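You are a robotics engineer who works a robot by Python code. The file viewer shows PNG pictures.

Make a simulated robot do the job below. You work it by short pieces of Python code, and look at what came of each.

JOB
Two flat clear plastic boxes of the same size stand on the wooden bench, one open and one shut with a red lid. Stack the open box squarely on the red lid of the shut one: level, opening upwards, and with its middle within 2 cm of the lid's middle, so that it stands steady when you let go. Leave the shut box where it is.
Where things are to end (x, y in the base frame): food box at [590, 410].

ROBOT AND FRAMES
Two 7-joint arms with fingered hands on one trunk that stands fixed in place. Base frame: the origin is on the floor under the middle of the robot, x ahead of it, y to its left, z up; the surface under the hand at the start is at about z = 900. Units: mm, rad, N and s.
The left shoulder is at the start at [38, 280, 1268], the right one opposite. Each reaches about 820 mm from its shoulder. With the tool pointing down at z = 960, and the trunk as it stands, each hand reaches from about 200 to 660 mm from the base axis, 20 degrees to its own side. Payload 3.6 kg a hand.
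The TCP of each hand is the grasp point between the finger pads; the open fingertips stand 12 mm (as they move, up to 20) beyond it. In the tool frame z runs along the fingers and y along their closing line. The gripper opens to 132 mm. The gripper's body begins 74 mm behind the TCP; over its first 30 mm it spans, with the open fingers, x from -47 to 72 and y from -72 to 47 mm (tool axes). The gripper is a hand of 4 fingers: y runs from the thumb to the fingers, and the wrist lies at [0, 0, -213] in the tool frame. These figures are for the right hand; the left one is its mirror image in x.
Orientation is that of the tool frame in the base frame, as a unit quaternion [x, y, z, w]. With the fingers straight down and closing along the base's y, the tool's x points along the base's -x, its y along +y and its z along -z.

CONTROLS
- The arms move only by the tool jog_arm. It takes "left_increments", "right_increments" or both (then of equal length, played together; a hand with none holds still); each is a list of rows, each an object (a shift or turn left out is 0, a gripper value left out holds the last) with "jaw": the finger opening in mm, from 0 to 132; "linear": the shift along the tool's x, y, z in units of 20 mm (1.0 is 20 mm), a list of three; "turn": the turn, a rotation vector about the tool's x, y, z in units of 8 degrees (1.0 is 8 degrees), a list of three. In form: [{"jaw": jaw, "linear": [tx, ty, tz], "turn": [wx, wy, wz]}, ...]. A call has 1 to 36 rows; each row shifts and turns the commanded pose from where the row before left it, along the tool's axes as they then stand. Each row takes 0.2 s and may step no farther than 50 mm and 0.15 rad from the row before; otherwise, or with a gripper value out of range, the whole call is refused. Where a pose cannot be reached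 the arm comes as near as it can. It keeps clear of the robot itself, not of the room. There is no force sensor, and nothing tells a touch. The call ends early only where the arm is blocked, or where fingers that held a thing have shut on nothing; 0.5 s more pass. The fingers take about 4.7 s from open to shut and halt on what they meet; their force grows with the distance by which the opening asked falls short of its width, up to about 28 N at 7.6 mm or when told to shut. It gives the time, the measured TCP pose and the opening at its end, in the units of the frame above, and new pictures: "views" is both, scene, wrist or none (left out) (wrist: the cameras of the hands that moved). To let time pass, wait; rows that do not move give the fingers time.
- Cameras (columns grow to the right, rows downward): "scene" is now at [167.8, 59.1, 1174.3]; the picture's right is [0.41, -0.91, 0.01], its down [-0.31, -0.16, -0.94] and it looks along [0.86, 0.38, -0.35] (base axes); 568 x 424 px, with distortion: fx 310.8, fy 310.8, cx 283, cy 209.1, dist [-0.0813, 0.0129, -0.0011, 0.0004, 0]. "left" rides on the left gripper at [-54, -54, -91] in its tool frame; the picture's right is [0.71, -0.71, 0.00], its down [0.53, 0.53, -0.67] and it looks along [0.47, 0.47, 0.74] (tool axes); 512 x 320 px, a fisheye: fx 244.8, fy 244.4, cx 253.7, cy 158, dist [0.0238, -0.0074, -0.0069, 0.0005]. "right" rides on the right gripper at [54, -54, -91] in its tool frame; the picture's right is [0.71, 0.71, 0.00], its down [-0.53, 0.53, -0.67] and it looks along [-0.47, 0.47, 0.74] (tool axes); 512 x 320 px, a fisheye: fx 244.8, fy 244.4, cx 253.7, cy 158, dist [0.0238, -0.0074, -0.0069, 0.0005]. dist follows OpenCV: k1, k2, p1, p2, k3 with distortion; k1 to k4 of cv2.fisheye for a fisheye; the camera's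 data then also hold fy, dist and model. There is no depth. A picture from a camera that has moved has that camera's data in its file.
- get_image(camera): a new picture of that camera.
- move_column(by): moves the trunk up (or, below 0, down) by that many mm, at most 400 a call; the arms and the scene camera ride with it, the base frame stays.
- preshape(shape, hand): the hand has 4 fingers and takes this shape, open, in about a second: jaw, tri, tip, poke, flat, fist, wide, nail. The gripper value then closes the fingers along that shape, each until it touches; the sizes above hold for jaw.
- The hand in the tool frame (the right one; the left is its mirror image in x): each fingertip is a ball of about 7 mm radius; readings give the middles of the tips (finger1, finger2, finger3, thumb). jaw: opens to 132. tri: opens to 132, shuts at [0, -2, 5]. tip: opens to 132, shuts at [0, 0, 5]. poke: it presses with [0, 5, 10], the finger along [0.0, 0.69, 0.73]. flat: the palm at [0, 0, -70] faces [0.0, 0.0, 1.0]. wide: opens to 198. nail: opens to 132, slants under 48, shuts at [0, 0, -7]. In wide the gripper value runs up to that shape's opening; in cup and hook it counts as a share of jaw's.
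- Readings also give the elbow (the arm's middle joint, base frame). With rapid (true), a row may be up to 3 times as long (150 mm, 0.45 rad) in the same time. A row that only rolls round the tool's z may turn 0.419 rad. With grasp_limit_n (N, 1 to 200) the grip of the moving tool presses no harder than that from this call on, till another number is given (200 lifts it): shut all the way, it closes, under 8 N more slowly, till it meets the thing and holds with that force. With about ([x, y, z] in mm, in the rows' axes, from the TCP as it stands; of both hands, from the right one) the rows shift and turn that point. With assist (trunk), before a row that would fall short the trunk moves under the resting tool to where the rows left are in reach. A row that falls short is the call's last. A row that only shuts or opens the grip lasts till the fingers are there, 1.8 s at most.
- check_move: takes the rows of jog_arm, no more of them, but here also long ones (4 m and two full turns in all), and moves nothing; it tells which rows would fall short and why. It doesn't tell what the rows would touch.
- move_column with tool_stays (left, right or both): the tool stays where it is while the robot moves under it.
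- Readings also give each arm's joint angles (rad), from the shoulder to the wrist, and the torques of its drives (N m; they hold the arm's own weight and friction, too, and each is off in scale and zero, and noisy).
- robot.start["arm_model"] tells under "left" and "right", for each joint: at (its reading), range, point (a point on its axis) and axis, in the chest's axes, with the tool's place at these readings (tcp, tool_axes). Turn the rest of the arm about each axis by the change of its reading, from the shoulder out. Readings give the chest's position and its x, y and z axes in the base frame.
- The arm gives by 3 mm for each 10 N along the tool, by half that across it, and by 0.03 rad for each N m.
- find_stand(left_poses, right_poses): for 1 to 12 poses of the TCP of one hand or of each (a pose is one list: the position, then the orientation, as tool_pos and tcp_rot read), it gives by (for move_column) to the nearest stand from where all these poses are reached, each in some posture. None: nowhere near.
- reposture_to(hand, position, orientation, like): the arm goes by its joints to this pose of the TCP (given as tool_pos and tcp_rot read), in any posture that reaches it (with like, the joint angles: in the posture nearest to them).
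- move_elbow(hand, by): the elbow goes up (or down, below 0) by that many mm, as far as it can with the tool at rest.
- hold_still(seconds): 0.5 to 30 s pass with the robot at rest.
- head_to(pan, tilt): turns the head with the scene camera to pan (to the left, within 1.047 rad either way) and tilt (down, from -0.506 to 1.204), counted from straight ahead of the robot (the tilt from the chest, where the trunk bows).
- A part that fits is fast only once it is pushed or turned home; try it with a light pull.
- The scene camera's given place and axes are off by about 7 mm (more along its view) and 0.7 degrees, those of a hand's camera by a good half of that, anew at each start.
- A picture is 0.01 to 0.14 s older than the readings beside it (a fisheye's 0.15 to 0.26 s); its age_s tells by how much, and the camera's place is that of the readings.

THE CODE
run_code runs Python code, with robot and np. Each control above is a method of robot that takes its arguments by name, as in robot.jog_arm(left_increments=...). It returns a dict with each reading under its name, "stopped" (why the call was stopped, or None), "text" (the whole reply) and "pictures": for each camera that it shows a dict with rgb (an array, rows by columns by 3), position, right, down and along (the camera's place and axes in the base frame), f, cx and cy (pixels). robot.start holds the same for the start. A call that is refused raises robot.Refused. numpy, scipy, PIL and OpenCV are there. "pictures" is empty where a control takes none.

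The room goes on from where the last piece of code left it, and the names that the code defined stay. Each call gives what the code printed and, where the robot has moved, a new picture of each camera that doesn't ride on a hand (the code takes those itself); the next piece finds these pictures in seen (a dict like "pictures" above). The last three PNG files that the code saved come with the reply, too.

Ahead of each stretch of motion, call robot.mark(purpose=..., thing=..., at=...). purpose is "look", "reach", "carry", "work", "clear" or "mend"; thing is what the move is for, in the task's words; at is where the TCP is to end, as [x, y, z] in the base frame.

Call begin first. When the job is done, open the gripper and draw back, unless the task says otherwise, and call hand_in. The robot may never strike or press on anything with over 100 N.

Request:
begin()

```text
The code runs in /workdir/runs/start0.
time_s: 0.0
left_tool_pos: [315.9, 347.3, 1167.6]
left_tcp_rot: [0.001, 1.0, 0.003, 0.003]
left_width: 131.8
left_shape: jaw
left_fingertips: [[-73.5, 0.3, 4.8], [-0.1, 72.7, 3.9], [72.9, -0.2, 5.3], [0.2, -73.3, 4.8]]
left_joint angles: [1.066, 1.499, -0.607, 2.293, -1.244, 1.801, -0.471]
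left_joint torques: [8.81, 5.04, 5.42, -1.14, 0.01, 0.04, 0.05]
left_elbow: [165.6, 563.0, 1313.6]
right_tool_pos: [412.9, 73.9, 1168.9]
right_tcp_rot: [0.002, 1.0, -0.002, 0.001]
right_width: 131.6
right_shape: jaw
right_fingertips: [[72.2, -1.3, 5.7], [-0.2, 71.9, 5.3], [-72.3, -0.2, 4.3], [0.4, -72.9, 5.1]]
right_joint angles: [1.67, 0.232, -1.016, 1.342, 1.581, -1.817, -0.122]
right_joint torques: [14.29, 4.09, 7.04, 0.23, -0.11, -0.13, -0.02]
right_elbow: [349.6, -219.9, 1309.7]
trunk travel left (down, up): [-535.0, 141.0]
chest position: [2.6, 18.7, 1259.5]
chest axes: [[1.0, -0.0005, -0.0063], [0.0005, 0.9999, -0.0148], [0.0063, 0.0148, 0.9999]]
head pan, tilt: [0.428, 0.347]
at 0 s; pictures: scene
```

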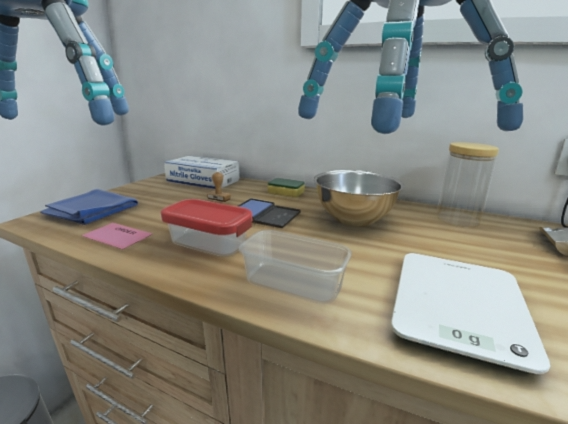

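```python
import cv2, json
from PIL import Image
print(robot.start.keys())
print(robot.start['text'])
print(robot.start['arm_model'])
P={}
for c in ['scene','left','right']:
    r=robot.get_image(camera=c)
    P[c]=r['pictures'][c]
    print({k:v for k,v in P[c].items() if k!='rgb'})
    im=Image.fromarray(P[c]['rgb']); im.resize((im.width*2,im.height*2),Image.LANCZOS).save(c+'0.png')
```

```text
dict_keys(['stopped', 'text', 'time_s', 'left_tool_pos', 'left_tcp_rot', 'left_width', 'left_shape', 'left_fingertips', 'left_joint angles', 'left_joint torques', 'left_elbow', 'right_tool_pos', 'right_tcp_rot', 'right_width', 'right_shape', 'right_fingertips', 'right_joint angles', 'right_joint torques', 'right_elbow', 'trunk travel left (down, up)', 'chest position', 'chest axes', 'head pan, tilt', 'pictures', 'arm_model'])
time_s: 0.0
left_tool_pos: [315.9, 347.3, 1167.6]
left_tcp_rot: [0.001, 1.0, 0.003, 0.003]
left_width: 131.8
left_shape: jaw
left_fingertips: [[-73.5, 0.3, 4.8], [-0.1, 72.7, 3.9], [72.9, -0.2, 5.3], [0.2, -73.3, 4.8]]
left_joint angles: [1.066, 1.499, -0.607, 2.293, -1.244, 1.801, -0.471]
left_joint torques: [8.81, 5.04, 5.42, -1.14, 0.01, 0.04, 0.05]
left_elbow: [165.6, 563.0, 1313.6]
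right_tool_pos: [412.9, 73.9, 1168.9]
right_tcp_rot: [0.002, 1.0, -0.002, 0.001]
right_width: 131.6
right_shape: jaw
right_fingertips: [[72.2, -1.3, 5.7], [-0.2, 71.9, 5.3], [-72.3, -0.2, 4.3], [0.4, -72.9, 5.1]]
right_joint angles: [1.67, 0.232, -1.016, 1.342, 1.581, -1.817, -0.122]
right_joint torques: [14.29, 4.09, 7.04, 0.23, -0.11, -0.13, -0.02]
right_elbow: [349.6, -219.9, 1309.7]
trunk travel left (down, up): [-535.0, 141.0]
chest position: [2.6, 18.7, 1259.5]
chest axes: [[1.0, -0.0005, -0.0063], [0.0005, 0.9999, -0.0148], [0.0063, 0.0148, 0.9999]]
head pan, tilt: [0.428, 0.347]
{'left': {'at': [1.06709, 1.49871, -0.60685, 2.29249, -1.24442, 1.80153, -0.47037], 'range': [[-1.15192, 2.96706], [-0.40143, 2.56563], [-2.56563, 2.56563], [0.03491, 2.51327], [-2.86234, 2.86234], [-2.00713, 2.00713], [-3.00197, 3.00197]], 'point': [[18.9, 195.9, 2.0], [36.5, 260.7, 12.9], [66.3, 348.7, 24.3], [161.0, 544.2, 61.9], [224.7, 477.4, 90.5], [310.2, 305.7, 130.2], [310.9, 307.7, 75.2]], 'axis': [[0.0003, -0.9509, -0.3096], [0.482, -0.2711, 0.8332], [-0.3182, -0.9402, -0.1218], [0.3958, -0.015, -0.9182], [-0.4364, 0.8767, -0.2024], [0.8923, 0.4507, 0.0281], [-0.0129, -0.0367, 0.9992]], 'slides': [False, False, False, False, False, False, False], 'tcp': [312.9, 313.5, -82.6], 'tool_axes': [[-0.9999, 0.0026, -0.0128], [0.0021, 0.9993, 0.0367], [0.0129, 0.0367, -0.9992]]}, 'right': {'at': [1.66941, 0.23178, -1.01613, 1.34303, 1.58162, -1.81654, -0.12182], 'range': [[-1.15192, 2.96706], [-0.40143, 2.56563], [-2.56563, 2.56563], [0.03491, 2.51327], [-2.86234, 2.86234], [-2.00713, 2.00713], [-3.00197, 3.00197]], 'point': [[19.0, -233.2, -4.3], [39.0, -295.0, 15.9], [131.9, -286.3, 23.0], [345.5, -237.9, 47.1], [385.2, -153.5, 72.4], [408.2, 33.7, 125.1], [408.7, 35.2, 70.1]], 'axis':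 [[-0.0002, -0.9596, 0.2814], [0.0993, -0.28, -0.9549], [0.9928, 0.0932, 0.0759], [-0.0488, -0.2651, 0.963], [0.1172, 0.956, 0.2691], [0.9924, -0.1231, 0.0052], [0.0084, 0.0258, -0.9996]], 'slides': [False, False, False, False, False, False, False], 'tcp': [410.0, 39.2, -87.7], 'tool_axes': [[-1.0, 0.0016, -0.0084], [0.0014, 0.9997, 0.0258], [0.0084, 0.0258, -0.9996]]}}
{'position': array([ 167.8,   59.1, 1174.3]), 'right': array([ 0.4148, -0.9098,  0.0131]), 'down': array([-0.3109, -0.1552, -0.9377]), 'along': array([ 0.8552,  0.3848, -0.3473]), 'f': 310.8, 'cx': 283.0, 'cy': 209.1, 'fy': 310.8, 'dist': array([-0.0813,  0.0129, -0.0011,  0.0004,  0.    ]), 'model': 'radial', 'age_s': 0.044}
{'position': array([ 369.3,  292.3, 1256.4]), 'right': array([-0.7091, -0.7051, -0.0092]), 'down': array([-0.5284,  0.5226,  0.6692]), 'along': array([-0.467 ,  0.4794, -0.743 ]), 'f': 244.8, 'cx': 253.7, 'cy': 158.0, 'fy': 244.4, 'dist': array([ 0.0238, -0.0074, -0.0069,  0.0005]), 'model': 'fisheye', 'age_s': 0.162}
{'position': array([ 358.7,   21.2, 1258.9]), 'right': array([-0.7054,  0.7088, -0.0033]), 'down': array([0.5271, 0.5276, 0.6662]), 'along': array([ 0.4739,  0.4682, -0.7458]), 'f': 244.8, 'cx': 253.7, 'cy': 158.0, 'fy': 244.4, 'dist': array([ 0.0238, -0.0074, -0.0069,  0.0005]), 'model': 'fisheye', 'age_s': 0.24}
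at 0 s; pictures: scene0.png, left0.png, right0.png
```

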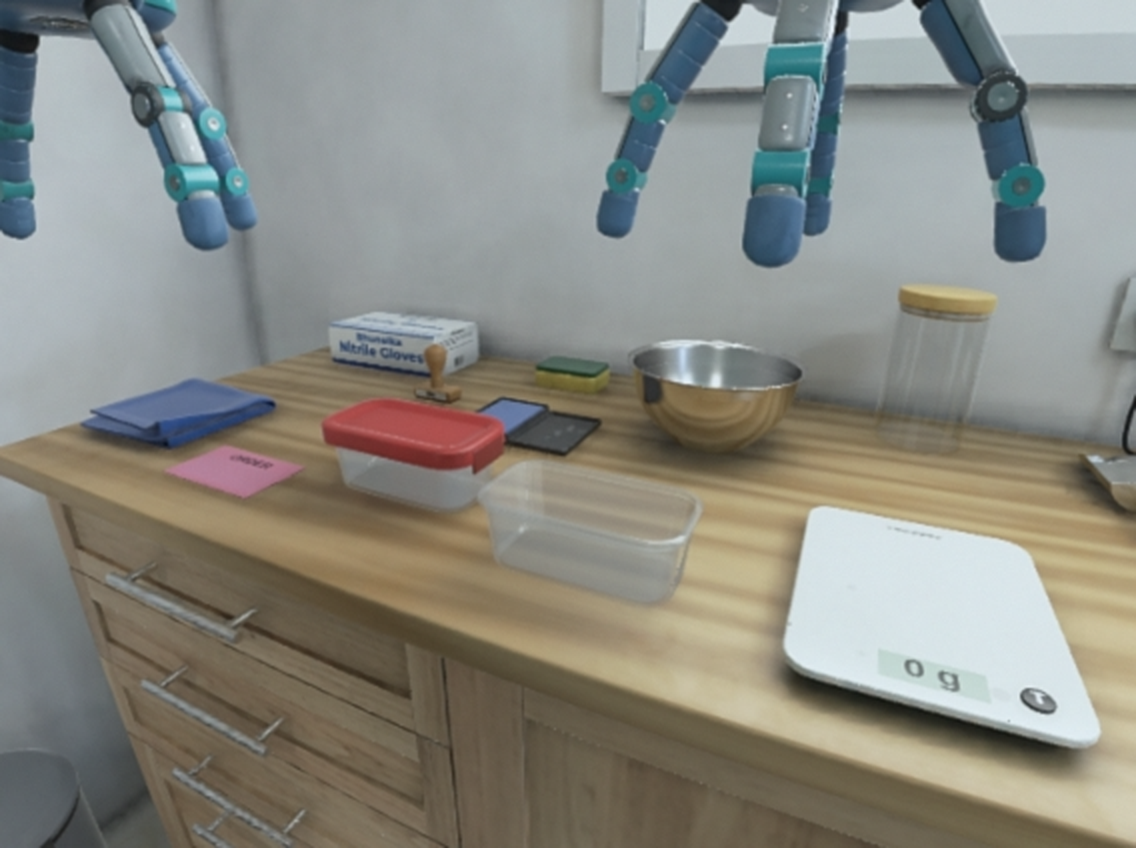

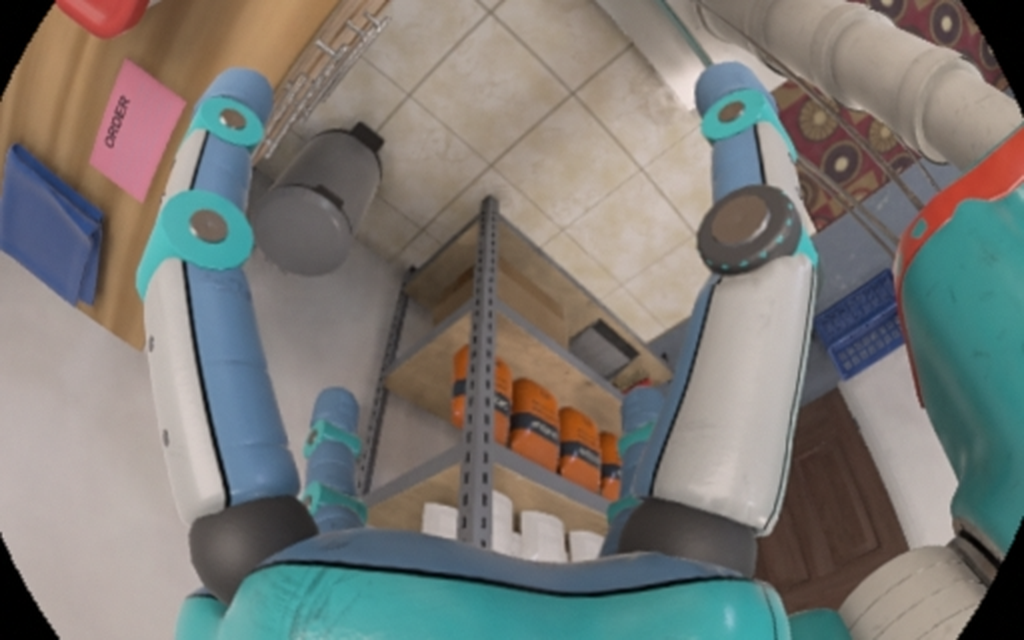

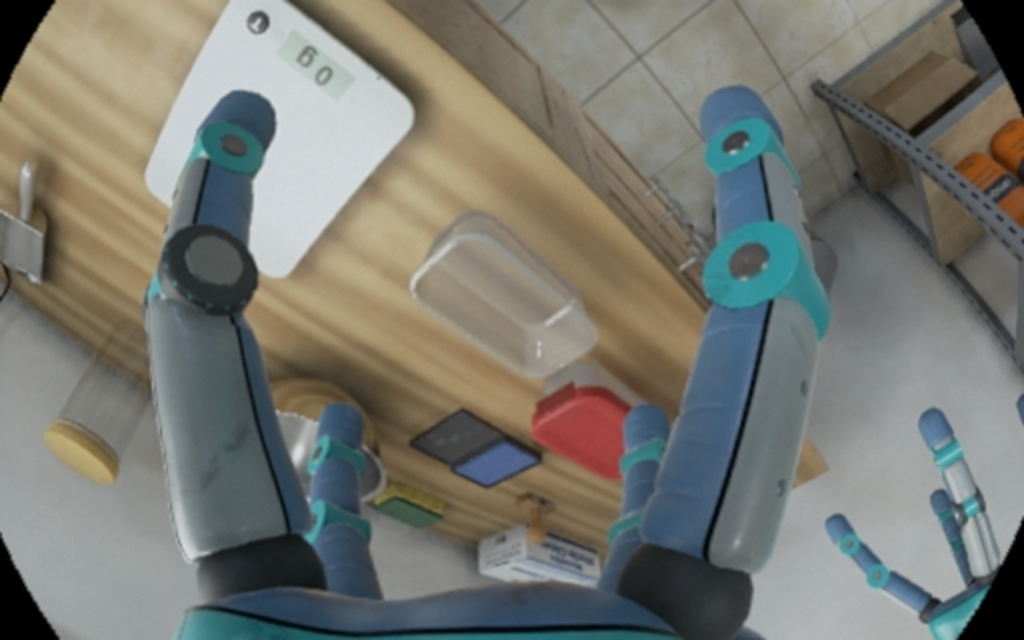

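```python
from scipy.spatial.transform import Rotation as Rot
from PIL import ImageDraw
def Kof(c): return np.array([[c['f'],0,c['cx']],[0,c.get('fy',c['f']),c['cy']],[0,0,1.]])
def Rof(c): return np.array([c['right'],c['down'],c['along']])
def ray(c,u,v):
    p=np.array([[[u,v]]],float)
    if c['model']=='fisheye': q=cv2.fisheye.undistortPoints(p,Kof(c),np.array(c['dist'],float))
    else: q=cv2.undistortPoints(p,Kof(c),np.array(c['dist'],float))
    d=Rof(c).T@np.array([q[0,0,0],q[0,0,1],1]); return d/np.linalg.norm(d)
def onz(c,u,v,z):
    d=ray(c,u,v); o=np.array(c['position']); return o+d*(z-o[2])/d[2]
def proj(c,X):
    X=np.atleast_2d(np.array(X,float)); Y=(X-np.array(c['position']))@Rof(c).T
    if c['model']=='fisheye':
        r=np.hypot(Y[:,0],Y[:,1]); th=np.arctan2(r,Y[:,2]); k=c['dist']
        td=th*(1+k[0]*th**2+k[1]*th**4+k[2]*th**6+k[3]*th**8)
        return np.stack([c['f']*td*Y[:,0]/r+c['cx'],c['fy']*td*Y[:,1]/r+c['cy']],1)
    q,_=cv2.projectPoints(Y,np.zeros(3),np.zeros(3),Kof(c),np.array(c['dist'],float)); return q[:,0]
def tri(obs):
    A=np.zeros((3,3));b=np.zeros(3)
    for c,u,v in obs:
        d=ray(c,u,v);M=np.eye(3)-np.outer(d,d);A+=M;b+=M@np.array(c['position'])
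    X=np.linalg.solve(A,b)
    return X,[np.round(proj(c,X)[0]-[u,v],1) for c,u,v in obs]
def crop(c,box,s,name,curves=(),grid=True,gain=None):
    im=Image.fromarray(c['rgb']).crop(box); im=im.resize((im.width*s,im.height*s),Image.BICUBIC)
    if gain:
        a=np.array(im).astype(float); m=a.mean(); im=Image.fromarray(np.clip((a-m)*gain+128,0,255).astype(np.uint8))
    d=ImageDraw.Draw(im)
    if grid:
        for x in range((box[0]+9)//10*10,box[2],10):
            X=(x-box[0]+.5)*s; d.line([X,0,X,8],fill='yellow'); d.text((X+2,8),str(x),fill='yellow')
        for y in range((box[1]+9)//10*10,box[3],10):
            Y=(y-box[1]+.5)*s; d.line([0,Y,8,Y],fill='yellow'); d.text((10,Y-5),str(y),fill='yellow')
    for X,col in curves:
        q=(proj(c,X)-box[:2]+.5)*s
        for p in q: d.ellipse([p[0]-1,p[1]-1,p[0]+1,p[1]+1],fill=col)
    im.save(name)
crop(P['scene'],(150,185,270,270),9,'a.png')
crop(P['scene'],(230,220,360,310),9,'b.png',gain=1.8)
crop(P['right'],(195,95,335,250),7,'c.png',gain=1.5)
```

```text
at 0 s; pictures: a.png, b.png, c.png
```

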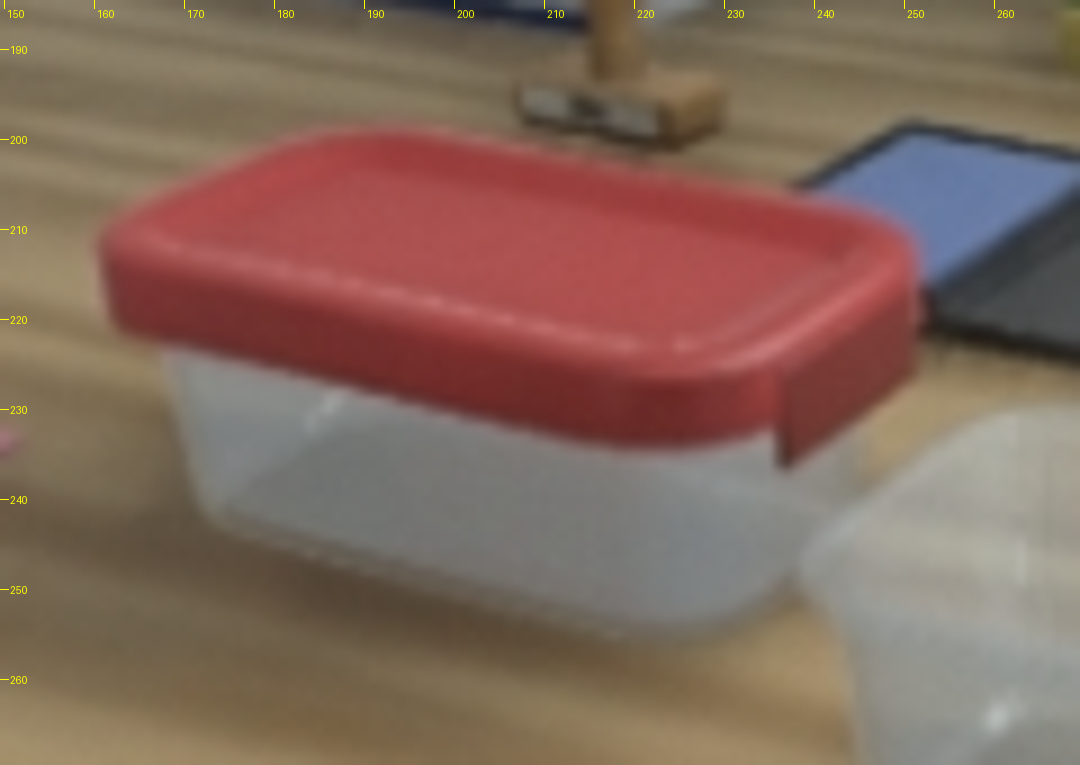

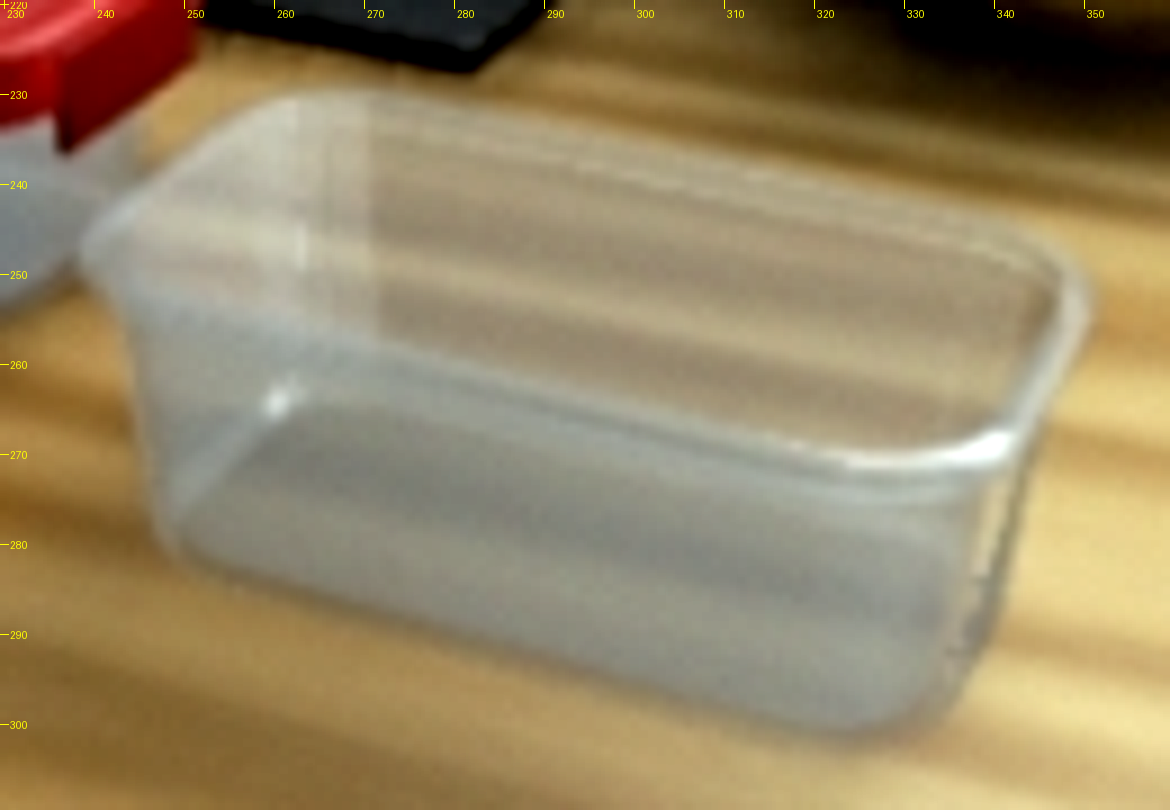

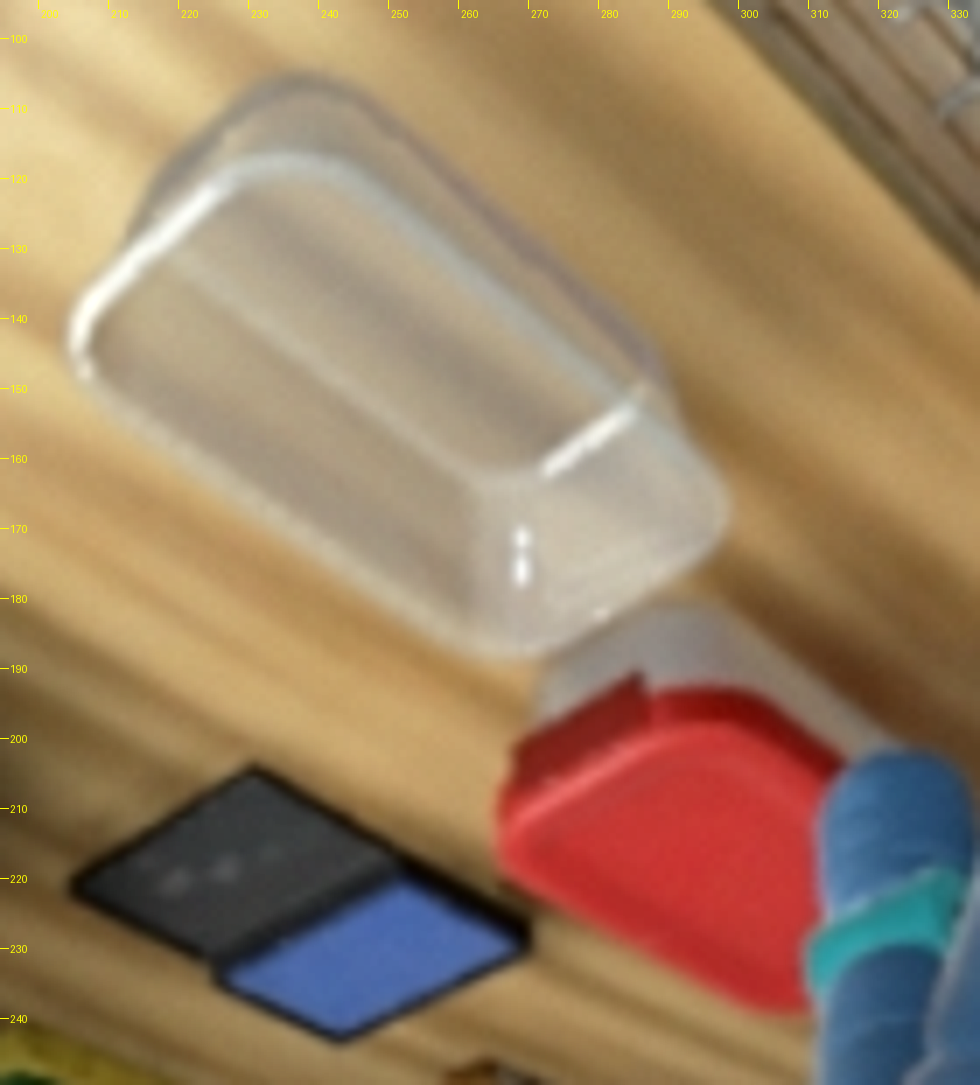

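```python
S,L,R_=P['scene'],P['left'],P['right']
h=lambda x,y:((x+.5)/2-.5,(y+.5)/2-.5)
for a,b in [((304,467),(127,58)),((245,497),(187,102)),((166,472),(141,201)),((227,447),(89,163))]:
    print('card',tri([(S,*h(*a)),(L,*h(*b))]))
def cp(box,s,pts): return np.array(pts,float)/s-.5+np.array(box[:2])
A=lambda p:cp((150,185),9,p);B=lambda p:cp((230,220),9,p);C=lambda p:cp((195,95),7,p)
print('tab',tri([(S,*A((787,468))),(R_,*C((640,672)))]))
print('tab2',tri([(S,*A((917,372))),(R_,*C((513,750)))]))
print('pad',tri([(S,*B((472,72))),(R_,*C((255,765)))]))
print('pad',tri([(S,*h(601,422)),(R_,*C((70,887)))]))
print('pad',tri([(S,*A((912,120))),(R_,*C((340,1044)))]))
print('button',tri([(S,*h(1038,700)),(R_,*h(258,22))]))
def rr(cx,cy,yaw,l,w,r,z,n=200):
    # long axis along y at yaw 0
    pts=[]
    for sx,sy,a0 in [(1,1,0),(-1,1,90),(-1,-1,180),(1,-1,270)]:
        for a in np.radians(np.linspace(a0,a0+90,12)):
            pts.append([sx*(w/2-r)+r*np.cos(a),sy*(l/2-r)+r*np.sin(a)])
    pts=np.array(pts+[pts[0]]); s=np.r_[0,np.cumsum(np.linalg.norm(np.diff(pts,axis=0),axis=1))]
    t=np.linspace(0,s[-1],n); p=np.stack([np.interp(t,s,pts[:,0]),np.interp(t,s,pts[:,1])],1)
    c,s_=np.cos(yaw),np.sin(yaw)
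    p=p@np.array([[c,s_],[-s_,c]])+[cx,cy]
    return np.c_[p,np.full(n,z)]
def dpoly(q,pts):
    a=q[:-1];b=q[1:];out=[]
    for p in pts:
        t=np.clip(((p-a)*(b-a)).sum(1)/(((b-a)**2).sum(1)+1e-12),0,1)
        d=np.linalg.norm(a+t[:,None]*(b-a)-p,axis=1);i=d.argmin()
        e=b[i]-a[i];f=p-a[i]
        out.append(d[i]*np.sign(e[0]*f[1]-e[1]*f[0]))
    return np.array(out)
from scipy.optimize import least_squares
rimS=B([(80,245),(130,195),(200,140),(270,100),(340,88),(420,96),(600,130),(800,170),(980,208),(1060,250),(1092,305),(1065,380),(1020,445),(900,470),(800,455),(600,400),(400,350),(200,305),(110,280)])
rimR=C([(68,335),(90,290),(150,235),(220,175),(290,150),(360,175),(460,250),(600,365),(700,455),(730,510),(700,565),(620,615),(550,652),(490,660),(420,630),(300,550),(180,465),(90,392)])
botS=B([(165,550),(230,578),(400,630),(600,685),(780,730),(860,738),(930,715),(975,660)])
botR=C([(170,165),(230,105),(300,72),(360,92),(450,165),(560,265),(640,345),(570,460),(500,478),(440,455),(300,355),(200,280)])
def res(p):
    cx,cy,yaw,l,w,r,z,l2,w2,r2,z2=p
    a=rr(cx,cy,yaw,l,w,r,z);b=rr(cx,cy,yaw,l2,w2,r2,z2)
    return np.r_[dpoly(proj(S,a),rimS),dpoly(proj(R_,a),rimR),dpoly(proj(S,b),botS),dpoly(proj(R_,b),botR)]
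f=least_squares(res,[560,220,0,170,100,20,955,150,80,15,900]);print(f.x.round(2),np.abs(f.fun).mean())
fo=f.x
lidS=A([(100,240),(150,200),(230,160),(310,130),(390,124),(480,135),(620,160),(780,190),(870,212),(915,250),(860,315),(780,362),(690,378),(600,368),(450,335),(300,300),(150,265)])
lidR=C([(497,835),(530,800),(600,755),(680,722),(750,735),(810,780),(790,1014),(740,1005),(640,955),(540,895)])
for z in [955,960,965,970]:
    def res2(p): return dpoly(proj(S,rr(*p,z)),lidS)
    f=least_squares(res2,[590,410,0,175,105,20]);print(z,f.x.round(2),np.abs(f.fun).mean())
def res2(p): return np.r_[dpoly(proj(S,rr(*p)),lidS),dpoly(proj(R_,rr(*p)),lidR)]
f=least_squares(res2,[590,410,0,175,105,20,960]);print(f.x.round(2),np.abs(f.fun).mean())
```

```text
card (array([572.70027822, 535.04669698, 908.48975601]), [array([-0.9,  0.1]), array([-0.3, -0.9])])
card (array([499.18350952, 533.94834439, 908.62794472]), [array([-1.1,  0.1]), array([-0.3, -1.1])])
card (array([505.10159821, 663.14462097, 904.06488702]), [array([-1.2, -0.1]), array([-0.3, -1.1])])
card (array([579.84013801, 665.38756241, 903.24363365]), [array([-1.4, -0. ]), array([-0.4, -1.4])])
tab (array([575.74162354, 327.49448993, 943.3854777 ]), [array([0.6, 0.6]), array([0.5, 0.5])])
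tab2 (array([624.58268835, 327.00830405, 944.48438235]), [array([0.6, 0.5]), array([0.4, 0.5])])
pad (array([727.05810694, 311.162711  , 903.71958551]), [array([0.6, 0.5]), array([0.5, 0.5])])
pad (array([833.47025641, 310.78257247, 906.41763832]), [array([0.6, 0.5]), array([0.4, 0.5])])
pad (array([830.56526094, 447.70947949, 919.9942055 ]), [array([0.5, 0.5]), array([0.4, 0.5])])
button (array([502.21139875, -80.74603046, 920.25646942]), [array([2.9, 0.7]), array([1.3, 1.3])])
[545.43 207.04  -0.   159.07  88.05  23.35 963.98 139.83  67.47  19.01
 908.38] 0.7221018424953446
955 [ 6.3027e+02  4.3572e+02 -4.0000e-02  1.8536e+02  1.0304e+02  3.5750e+01] 0.4286928677098478
960 [ 6.1972e+02  4.2713e+02 -4.0000e-02  1.8113e+02  1.0069e+02  3.4930e+01] 0.42869323824606886
965 [ 6.0918e+02  4.1855e+02 -4.0000e-02  1.7691e+02  9.8340e+01  3.4120e+01] 0.4286940628200786
970 [ 5.9863e+02  4.0996e+02 -4.0000e-02  1.7268e+02  9.5990e+01  3.3300e+01] 0.42869196508086477
[ 5.9979e+02  4.0922e+02 -2.0000e-02  1.7530e+02  9.4030e+01  3.1670e+01
  9.6935e+02] 0.4709395155619667
at 0 s; pictures: none, as the robot has not moved
```

```python
def Rdown(yaw): return Rot.from_euler('z',yaw)*Rot.from_quat([0,1,0,0])
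def rows_from(p0,R0,poses,jaws=None):
    rows=[];p=np.array(p0,float);R=R0
    for i,(q,Q) in enumerate(poses):
        row={'linear':(R.inv().apply(np.array(q)-p)/20).tolist(),'turn':(np.degrees((R.inv()*Q).as_rotvec())/8).tolist()}
        if jaws is not None and jaws[i] is not None: row['jaw']=float(jaws[i])
        rows.append(row);p=np.array(q,float);R=Q
    return rows
st=robot.start
p0=np.array(st['left_tool_pos']);R0=Rot.from_quat(st['left_tcp_rot'])
for yaw in [-np.pi/2,np.pi/2]:
    Q=Rdown(yaw)
    poses=[((470,290,1090),Rdown(yaw*.6)),((548,209,1020),Q),((548,209,945),Q),((548,209,1035),Q),((597,410,1035),Q),((597,410,1005),Q),((597,410,1070),Q),((500,400,1130),Q)]
    r=robot.check_move(left_increments=rows_from(p0,R0,poses));print(yaw,r['text'])
# fingertips in the scene picture for camera check
for hnd in ['left','right']:
    T=Rot.from_quat(st[hnd+'_tcp_rot']).apply(st[hnd+'_fingertips'])+st[hnd+'_tool_pos']
    print(hnd,T.round(0),(proj(S,T)*2+.5).round(0),(proj(P[hnd],T)*2+.5).round(0))
```

```text
-1.5707963267948966 every row is in reach
left fingertips at the last pose, as now bent (base frame): [[499.0, 326.0, 1125.0], [572.0, 399.0, 1125.0], [499.0, 472.0, 1125.0], [426.0, 399.0, 1125.0]]
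1.5707963267948966 every row is in reach
left fingertips at the last pose, as now bent (base frame): [[499.0, 472.0, 1125.0], [426.0, 399.0, 1125.0], [499.0, 326.0, 1125.0], [572.0, 399.0, 1125.0]]
left [[ 389.  347. 1163.]
 [ 316.  420. 1164.]
 [ 243.  347. 1162.]
 [ 316.  274. 1162.]] [[ 229.  214.]
 [  -4.  220.]
 [-151.  242.]
 [ 189.  227.]] [[255. 103.]
 [352. 416.]
 [663. 413.]
 [759. 103.]]
right [[3.410e+02 7.300e+01 1.163e+03]
 [4.130e+02 1.460e+02 1.163e+03]
 [4.850e+02 7.300e+01 1.165e+03]
 [4.120e+02 1.000e+00 1.164e+03]] [[ 796.  242.]
 [ 624.  220.]
 [ 824.  219.]
 [1044.  240.]] [[747.  95.]
 [659. 410.]
 [351. 412.]
 [259.  97.]]
at 0 s; pictures: scene
```

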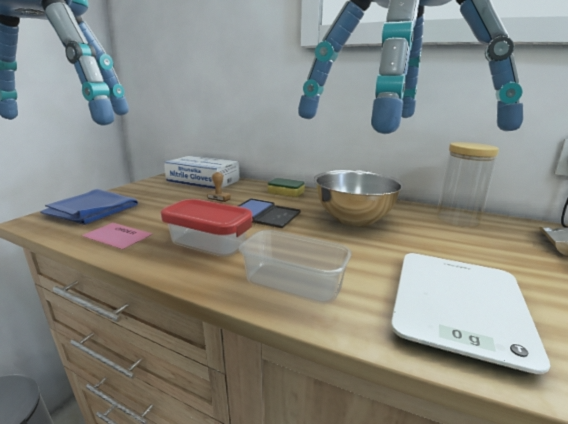

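```python
from scipy.spatial.transform import Slerp
hov=np.array([545,209,1035.])
robot.mark(purpose='reach',thing='open food box',at=[545,209,940])
r=robot.preshape(shape='tip',hand='left');print(r['left_fingertips'],r['left_tool_pos'])
Q=Rdown(-np.pi/2)
n=16;sl=Slerp([0,1],Rot.concatenate([R0,Q]))
w=np.array([.4,.8]+[1]*(n-5)+[.85,.6,.3]);ts=np.cumsum(w)/w.sum();ts[-1]=1
c1=np.array([530,320,1140.])
poses=[((1-t)**2*p0+2*t*(1-t)*c1+t*t*hov,sl(t)) for t in ts]
rows=rows_from(p0,R0,poses,[132-12*t for t in ts])
print(robot.check_move(left_increments=rows)['text'])
r=robot.jog_arm(left_increments=rows,views='both');print(r['text'])
cmd_p,cmd_R=hov.copy(),Q
r1=r
P1={c:robot.get_image(camera=c)['pictures'][c] for c in ['scene','left','right']}
for c in ['left','right']:
    im=Image.fromarray(P1[c]['rgb']); im.resize((im.width*2,im.height*2),Image.LANCZOS).save(c+'1.png')
```

```text
[[-94.8, -0.6, -7.8], [-0.1, 72.7, 3.9], [95.2, 0.7, -7.8], [0.2, -73.3, 4.8]] [315.9, 349.3, 1167.0]
every row is in reach
left fingertips at the last pose, as now bent (base frame): [[544.0, 113.0, 1042.0], [617.0, 208.0, 1029.0], [544.0, 303.0, 1043.0], [471.0, 208.0, 1029.0]]
time_s: 5.2
left_tool_pos: [543.8, 206.7, 1033.2]
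left_tcp_rot: [0.707, 0.707, 0.002, -0.003]
left_width: 121.1
left_shape: tip
left_fingertips: [[-94.8, -0.6, -7.8], [-0.6, 66.9, 4.5], [95.2, 0.7, -7.8], [0.0, -67.2, 5.2]]
left_joint angles: [1.306, 0.682, -1.094, 1.311, -1.733, 1.646, -2.286]
left_joint torques: [16.75, 3.65, 6.08, 0.76, 0.02, 0.09, 0.04]
left_elbow: [331.3, 387.5, 1236.1]
right_tool_pos: [412.4, 72.7, 1170.2]
right_tcp_rot: [0.002, 1.0, -0.003, 0.0]
right_width: 131.6
right_shape: jaw
right_fingertips: [[72.2, -1.3, 5.7], [-0.2, 71.9, 5.3], [-72.3, -0.2, 4.3], [0.4, -72.9, 5.1]]
right_joint angles: [1.67, 0.232, -1.016, 1.346, 1.583, -1.819, -0.119]
right_joint torques: [14.14, 4.16, 6.96, 0.12, -0.12, -0.13, -0.02]
right_elbow: [346.8, -220.7, 1308.9]
left joints allow a turn about the tool's z of: [0.698, -5.411]
trunk travel left (down, up): [-535.0, 141.0]
chest position: [1.8, 17.3, 1259.0]
chest axes: [[1.0, -0.0003, -0.0066], [0.0002, 0.9999, -0.0148], [0.0066, 0.0148, 0.9999]]
head pan, tilt: [0.428, 0.347]
at 5 s; pictures: scene, left1.png, right1.png
```

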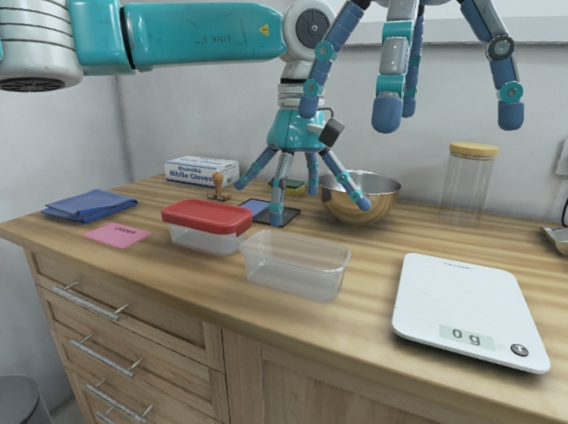

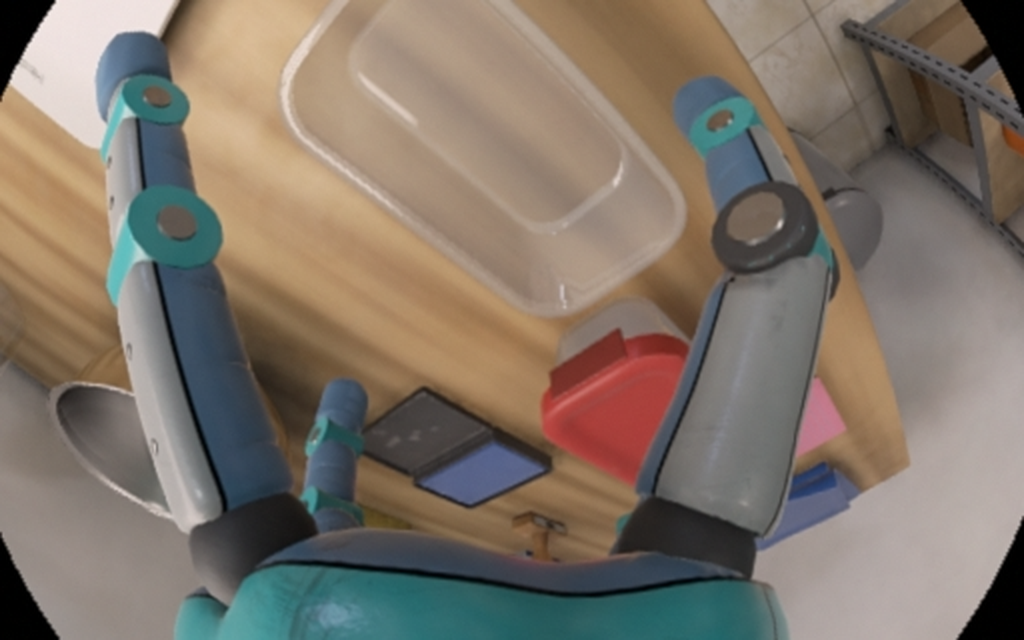

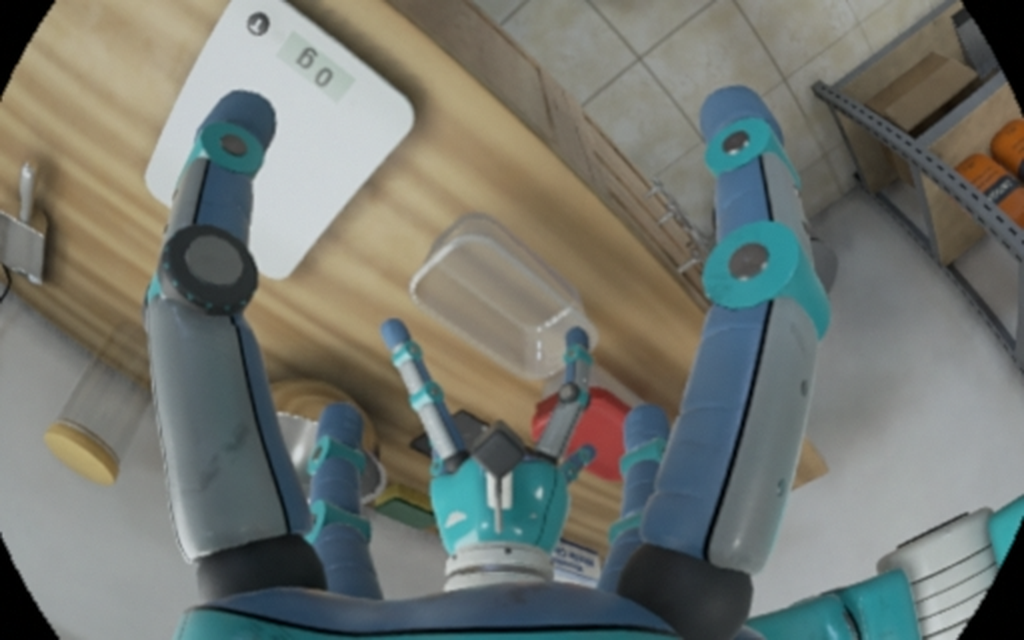

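```python
crop(P1['left'],(130,0,360,170),5,'a.png',gain=1.5)
crop(P1['left'],(170,140,360,270),6,'b.png')
crop(P1['scene'],(225,140,385,240),7,'c.png')
for c in P1: print(c,P1[c]['position'])
```

```text
scene [ 168.1   59.1 1173.7]
left [ 489.6  152.7 1122.8]
right [ 356.5   21.9 1259.5]
at 5 s; pictures: a.png, b.png, c.png
```

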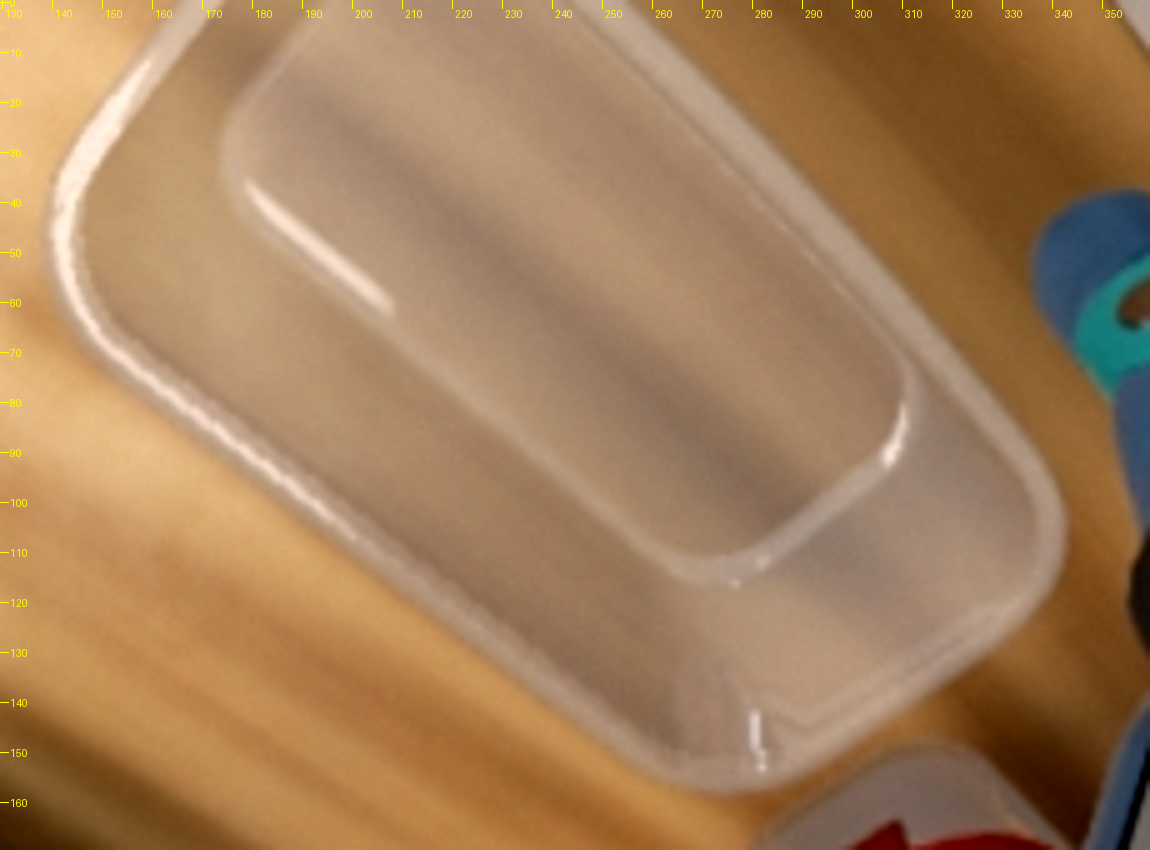

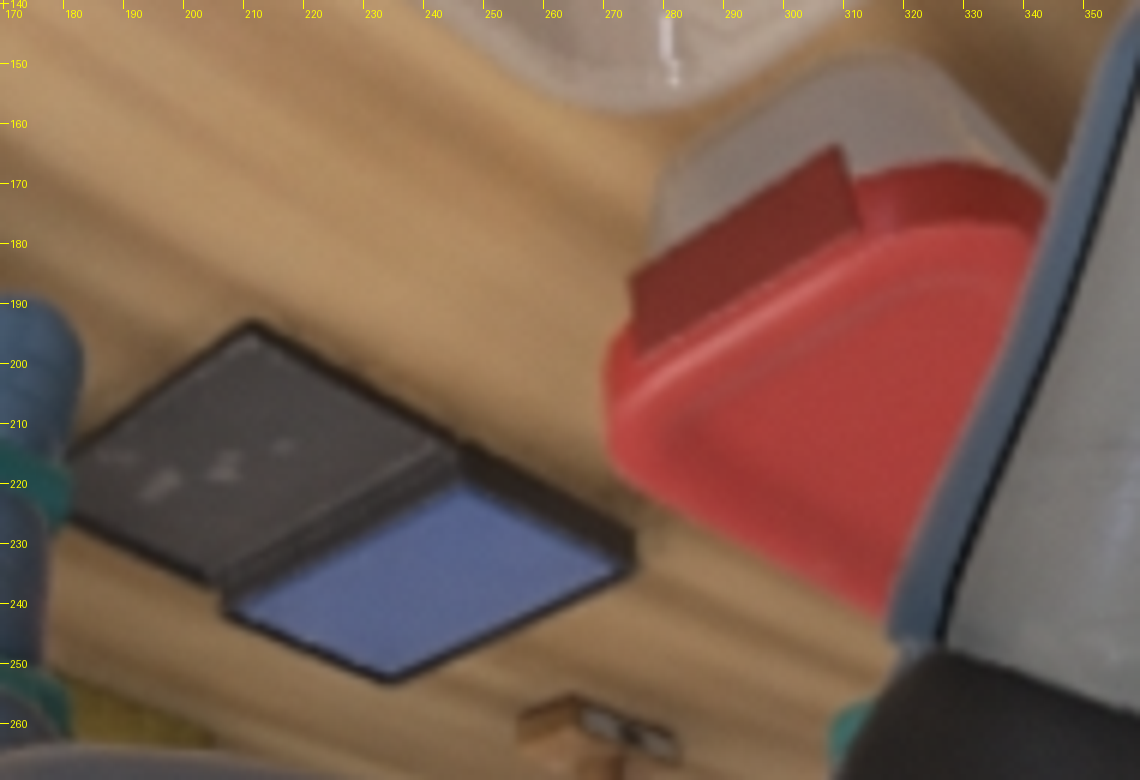

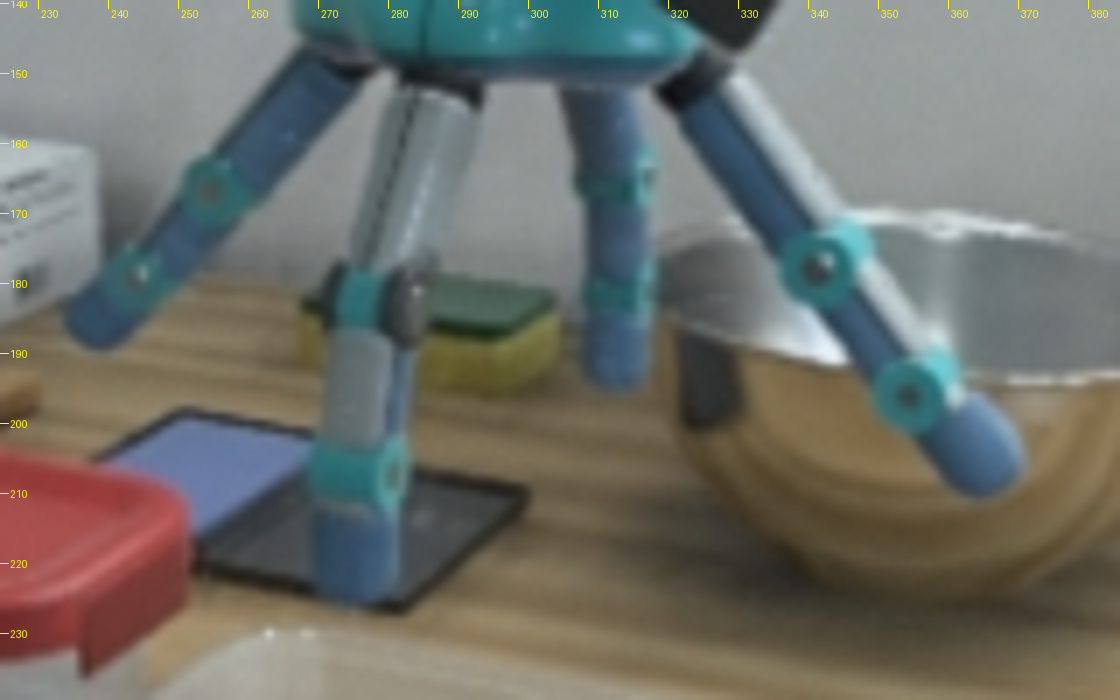

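```python
S1,L1,R1=P1['scene'],P1['left'],P1['right']
for c in (S,S1): c['id']=0
for c in (L,L1): c['id']=1
for c in (R_,R1): c['id']=2
def adj(c,x):
    d=x[6*c['id']:6*c['id']+6];M=Rof(c);o=dict(c)
    o['position']=np.array(c['position'])+M.T@d[:3]
    M2=Rot.from_rotvec(np.radians(d[3:])).as_matrix()@M
    o['right'],o['down'],o['along']=M2;return o
def tips(r,hn): return Rot.from_quat(r[hn+'_tcp_rot']).apply(r[hn+'_fingertips'])+r[hn+'_tool_pos']
D=lambda p:cp((130,0),5,p);E=lambda p:cp((170,140),6,p);F=lambda p:cp((225,140),7,p)
TL0,TR0,TL1=tips(st,'left'),tips(st,'right'),tips(r1,'left')
known=[(S,TR0[0],h(771,240)),(S,TR0[1],h(614,220)),(S,TR0[2],h(815,220)),(S,TR0[3],h(1019,238)),
(S,TL0[0],h(241,214)),(S,TL0[1],h(17,221)),(S,TL0[3],h(205,228)),
(S1,TL1[0],F((982,454))),(S1,TL1[1],F((615,360))),(S1,TL1[2],F((100,316))),(S1,TL1[3],F((355,564))),
(R1,TL1[0],h(392,330)),(R1,TL1[3],h(576,337)),(R1,TL1[2],h(587,453)),
(R_,TL0[3],h(932,420)),(R_,TL0[0],h(836,525)),(R_,TL0[1],h(939,498)),
(L,TL0[0],h(240,101)),(L,TL0[1],h(337,409)),(L,TL0[2],h(644,408)),(L,TL0[3],h(728,95)),
(L1,TL1[0],h(133,68)),(L1,TL1[1],h(345,401)),(L1,TL1[3],h(706,108)),
(R_,TR0[0],h(734,120)),(R_,TR0[1],h(647,426)),(R_,TR0[2],h(341,426)),(R_,TR0[3],h(243,122))]
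for c,X,uv in known: print(c['id'],(proj(c,X)[0]-uv).round(1),end=';')
print()
pts=[[(S,h(304,467)),(L,h(127,58))],[(S,h(245,497)),(L,h(187,102)),(L1,h(816,374))],[(S,h(166,472)),(L,h(141,201)),(L1,h(847,429))],[(S,h(227,447)),(L,h(89,163))],
[(S,A((787,468))),(R_,C((640,672))),(L1,E((838,144)))],[(S,A((917,372))),(R_,C((513,750))),(L1,E((629,277)))],
[(S,B((472,72))),(R_,C((255,765))),(L1,E((252,318)))],[(S,A((912,120))),(R_,C((340,1044))),(L1,E((390,686)))],
[(S,h(1038,700)),(R_,h(258,22))],[(S,h(601,422)),(R_,C((70,887)))],[(R_,h(829,470)),(L1,h(910,464)),(L,h(146,352))][:2]]
X0=np.array([tri([(c,*uv) for c,uv in o])[0] for o in pts])
rimL=D([(178,5),(120,75),(65,160),(43,230),(60,310),(110,378),(220,460),(350,555),(500,668),(620,757),(680,787),(740,793),(800,777),(900,712),(1000,640),(1050,590),(1067,525),(1045,455),(980,375),(880,260),(760,130),(640,8)])
def resall(x):
    o=list(x[:18]/np.array([5,5,9,.5,.5,.5]+[3,3,4,.3,.3,.3]*2))
    for c,X,uv in known:
        d=np.linalg.norm(X-c['position']);s=np.hypot(.5,1.0*c['f']/d)
        o+=list((proj(adj(c,x),X)[0]-uv)/s)
    XX=x[29:].reshape(-1,3)
    for X,ob in zip(XX,pts):
        for c,uv in ob: o+=list((proj(adj(c,x),X)[0]-uv)/.8)
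    cx,cy,yaw,l,w,r,z,l2,w2,r2,z2=x[18:29]
    a=rr(cx,cy,yaw,l,w,r,z);b=rr(cx,cy,yaw,l2,w2,r2,z2)
    s,rc,lc=adj(S,x),adj(R_,x),adj(L1,x)
    return np.r_[o,dpoly(proj(s,a),rimS)/1.5,dpoly(proj(rc,a),rimR)/1.5,dpoly(proj(lc,a),rimL)/1.5,dpoly(proj(s,b),botS)/2,dpoly(proj(rc,b),botR)/2]
f=least_squares(resall,np.r_[np.zeros(18),fo,X0.ravel()],loss='soft_l1',x_scale='jac')
np.set_printoptions(suppress=True)
xc=f.x;print(xc[:18].reshape(3,6).round(2));print(xc[18:29].round(3));print(xc[29:].reshape(-1,3).round(1));print(np.sqrt((f.fun**2).mean()))
lidL=E([(612,440),(630,480),(720,535),(860,608),(640,365),(750,298),(860,238),(950,222),(1020,230)])
def res2(p): return np.r_[dpoly(proj(adj(S,xc),rr(*p)),lidS),dpoly(proj(adj(R_,xc),rr(*p)),lidR),dpoly(proj(adj(L1,xc),rr(*p)),lidL)]
f=least_squares(res2,[590,410,0,175,105,20,960]);print(f.x.round(3),np.abs(f.fun).mean());lid=f.x
b=xc[18:29]
cur=[(rr(*b[:7]),'lime'),(rr(*b[:3],*b[7:]),'cyan'),(rr(*lid),'lime'),(rr(*lid[:3],*b[7:]),'cyan')]
crop(adj(L1,xc),(130,0,370,260),4,'a.png',cur);crop(adj(S,xc),(150,185,360,310),5,'b.png',cur)
```

```text
0 [12.7  1. ];0 [4.8 0.2];0 [ 4.4 -0.5];0 [12.5  1.2];0 [-5.8  0.1];0 [-10.4  -0.5];0 [-7.8 -0.4];0 [2.7 4.8];0 [1.4 2.5];0 [-0.4  3.6];0 [0.9 3.8];2 [ 3.  -6.9];2 [ 2.3 -5.2];2 [ 1.9 -5.3];2 [ 5.9 -3.7];2 [ 5.4 -3.8];2 [ 4.4 -3.1];1 [7.4 1.1];1 [7.5 3.7];1 [9.7 2.6];1 [15.6  4. ];1 [ 8.3 -4.7];1 [6.7 1.4];1 [13.1  3.3];2 [  6.5 -12.5];2 [ 6.  -8.2];2 [ 4.9 -7.2];2 [  7.8 -12.4];
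[[  2.13   2.11 -12.17   0.41   0.2   -0.07]
 [  4.31   1.17  -2.16   0.17  -0.61  -0.33]
 [  2.66  -4.9   -2.39  -0.19  -0.29  -0.02]]
[539.598 205.803  -0.001 160.753  89.949  25.919 959.478 142.027  68.203
  21.138 902.504]
[[565.9 533.6 903.9]
 [494.  535.8 900.1]
 [495.  659.3 902.5]
 [572.7 665.4 898.2]
 [566.8 324.8 940.9]
 [615.7 324.  941.6]
 [718.  308.2 900.5]
 [822.4 446.3 915.8]
 [495.4 -85.9 916.3]
 [823.3 308.  903.3]
 [433.  924.2 892.2]]
0.593983917974468
[591.69  408.008  -0.012 175.229  95.253  33.036 965.944] 0.3900466500981945
at 5 s; pictures: a.png, b.png
```

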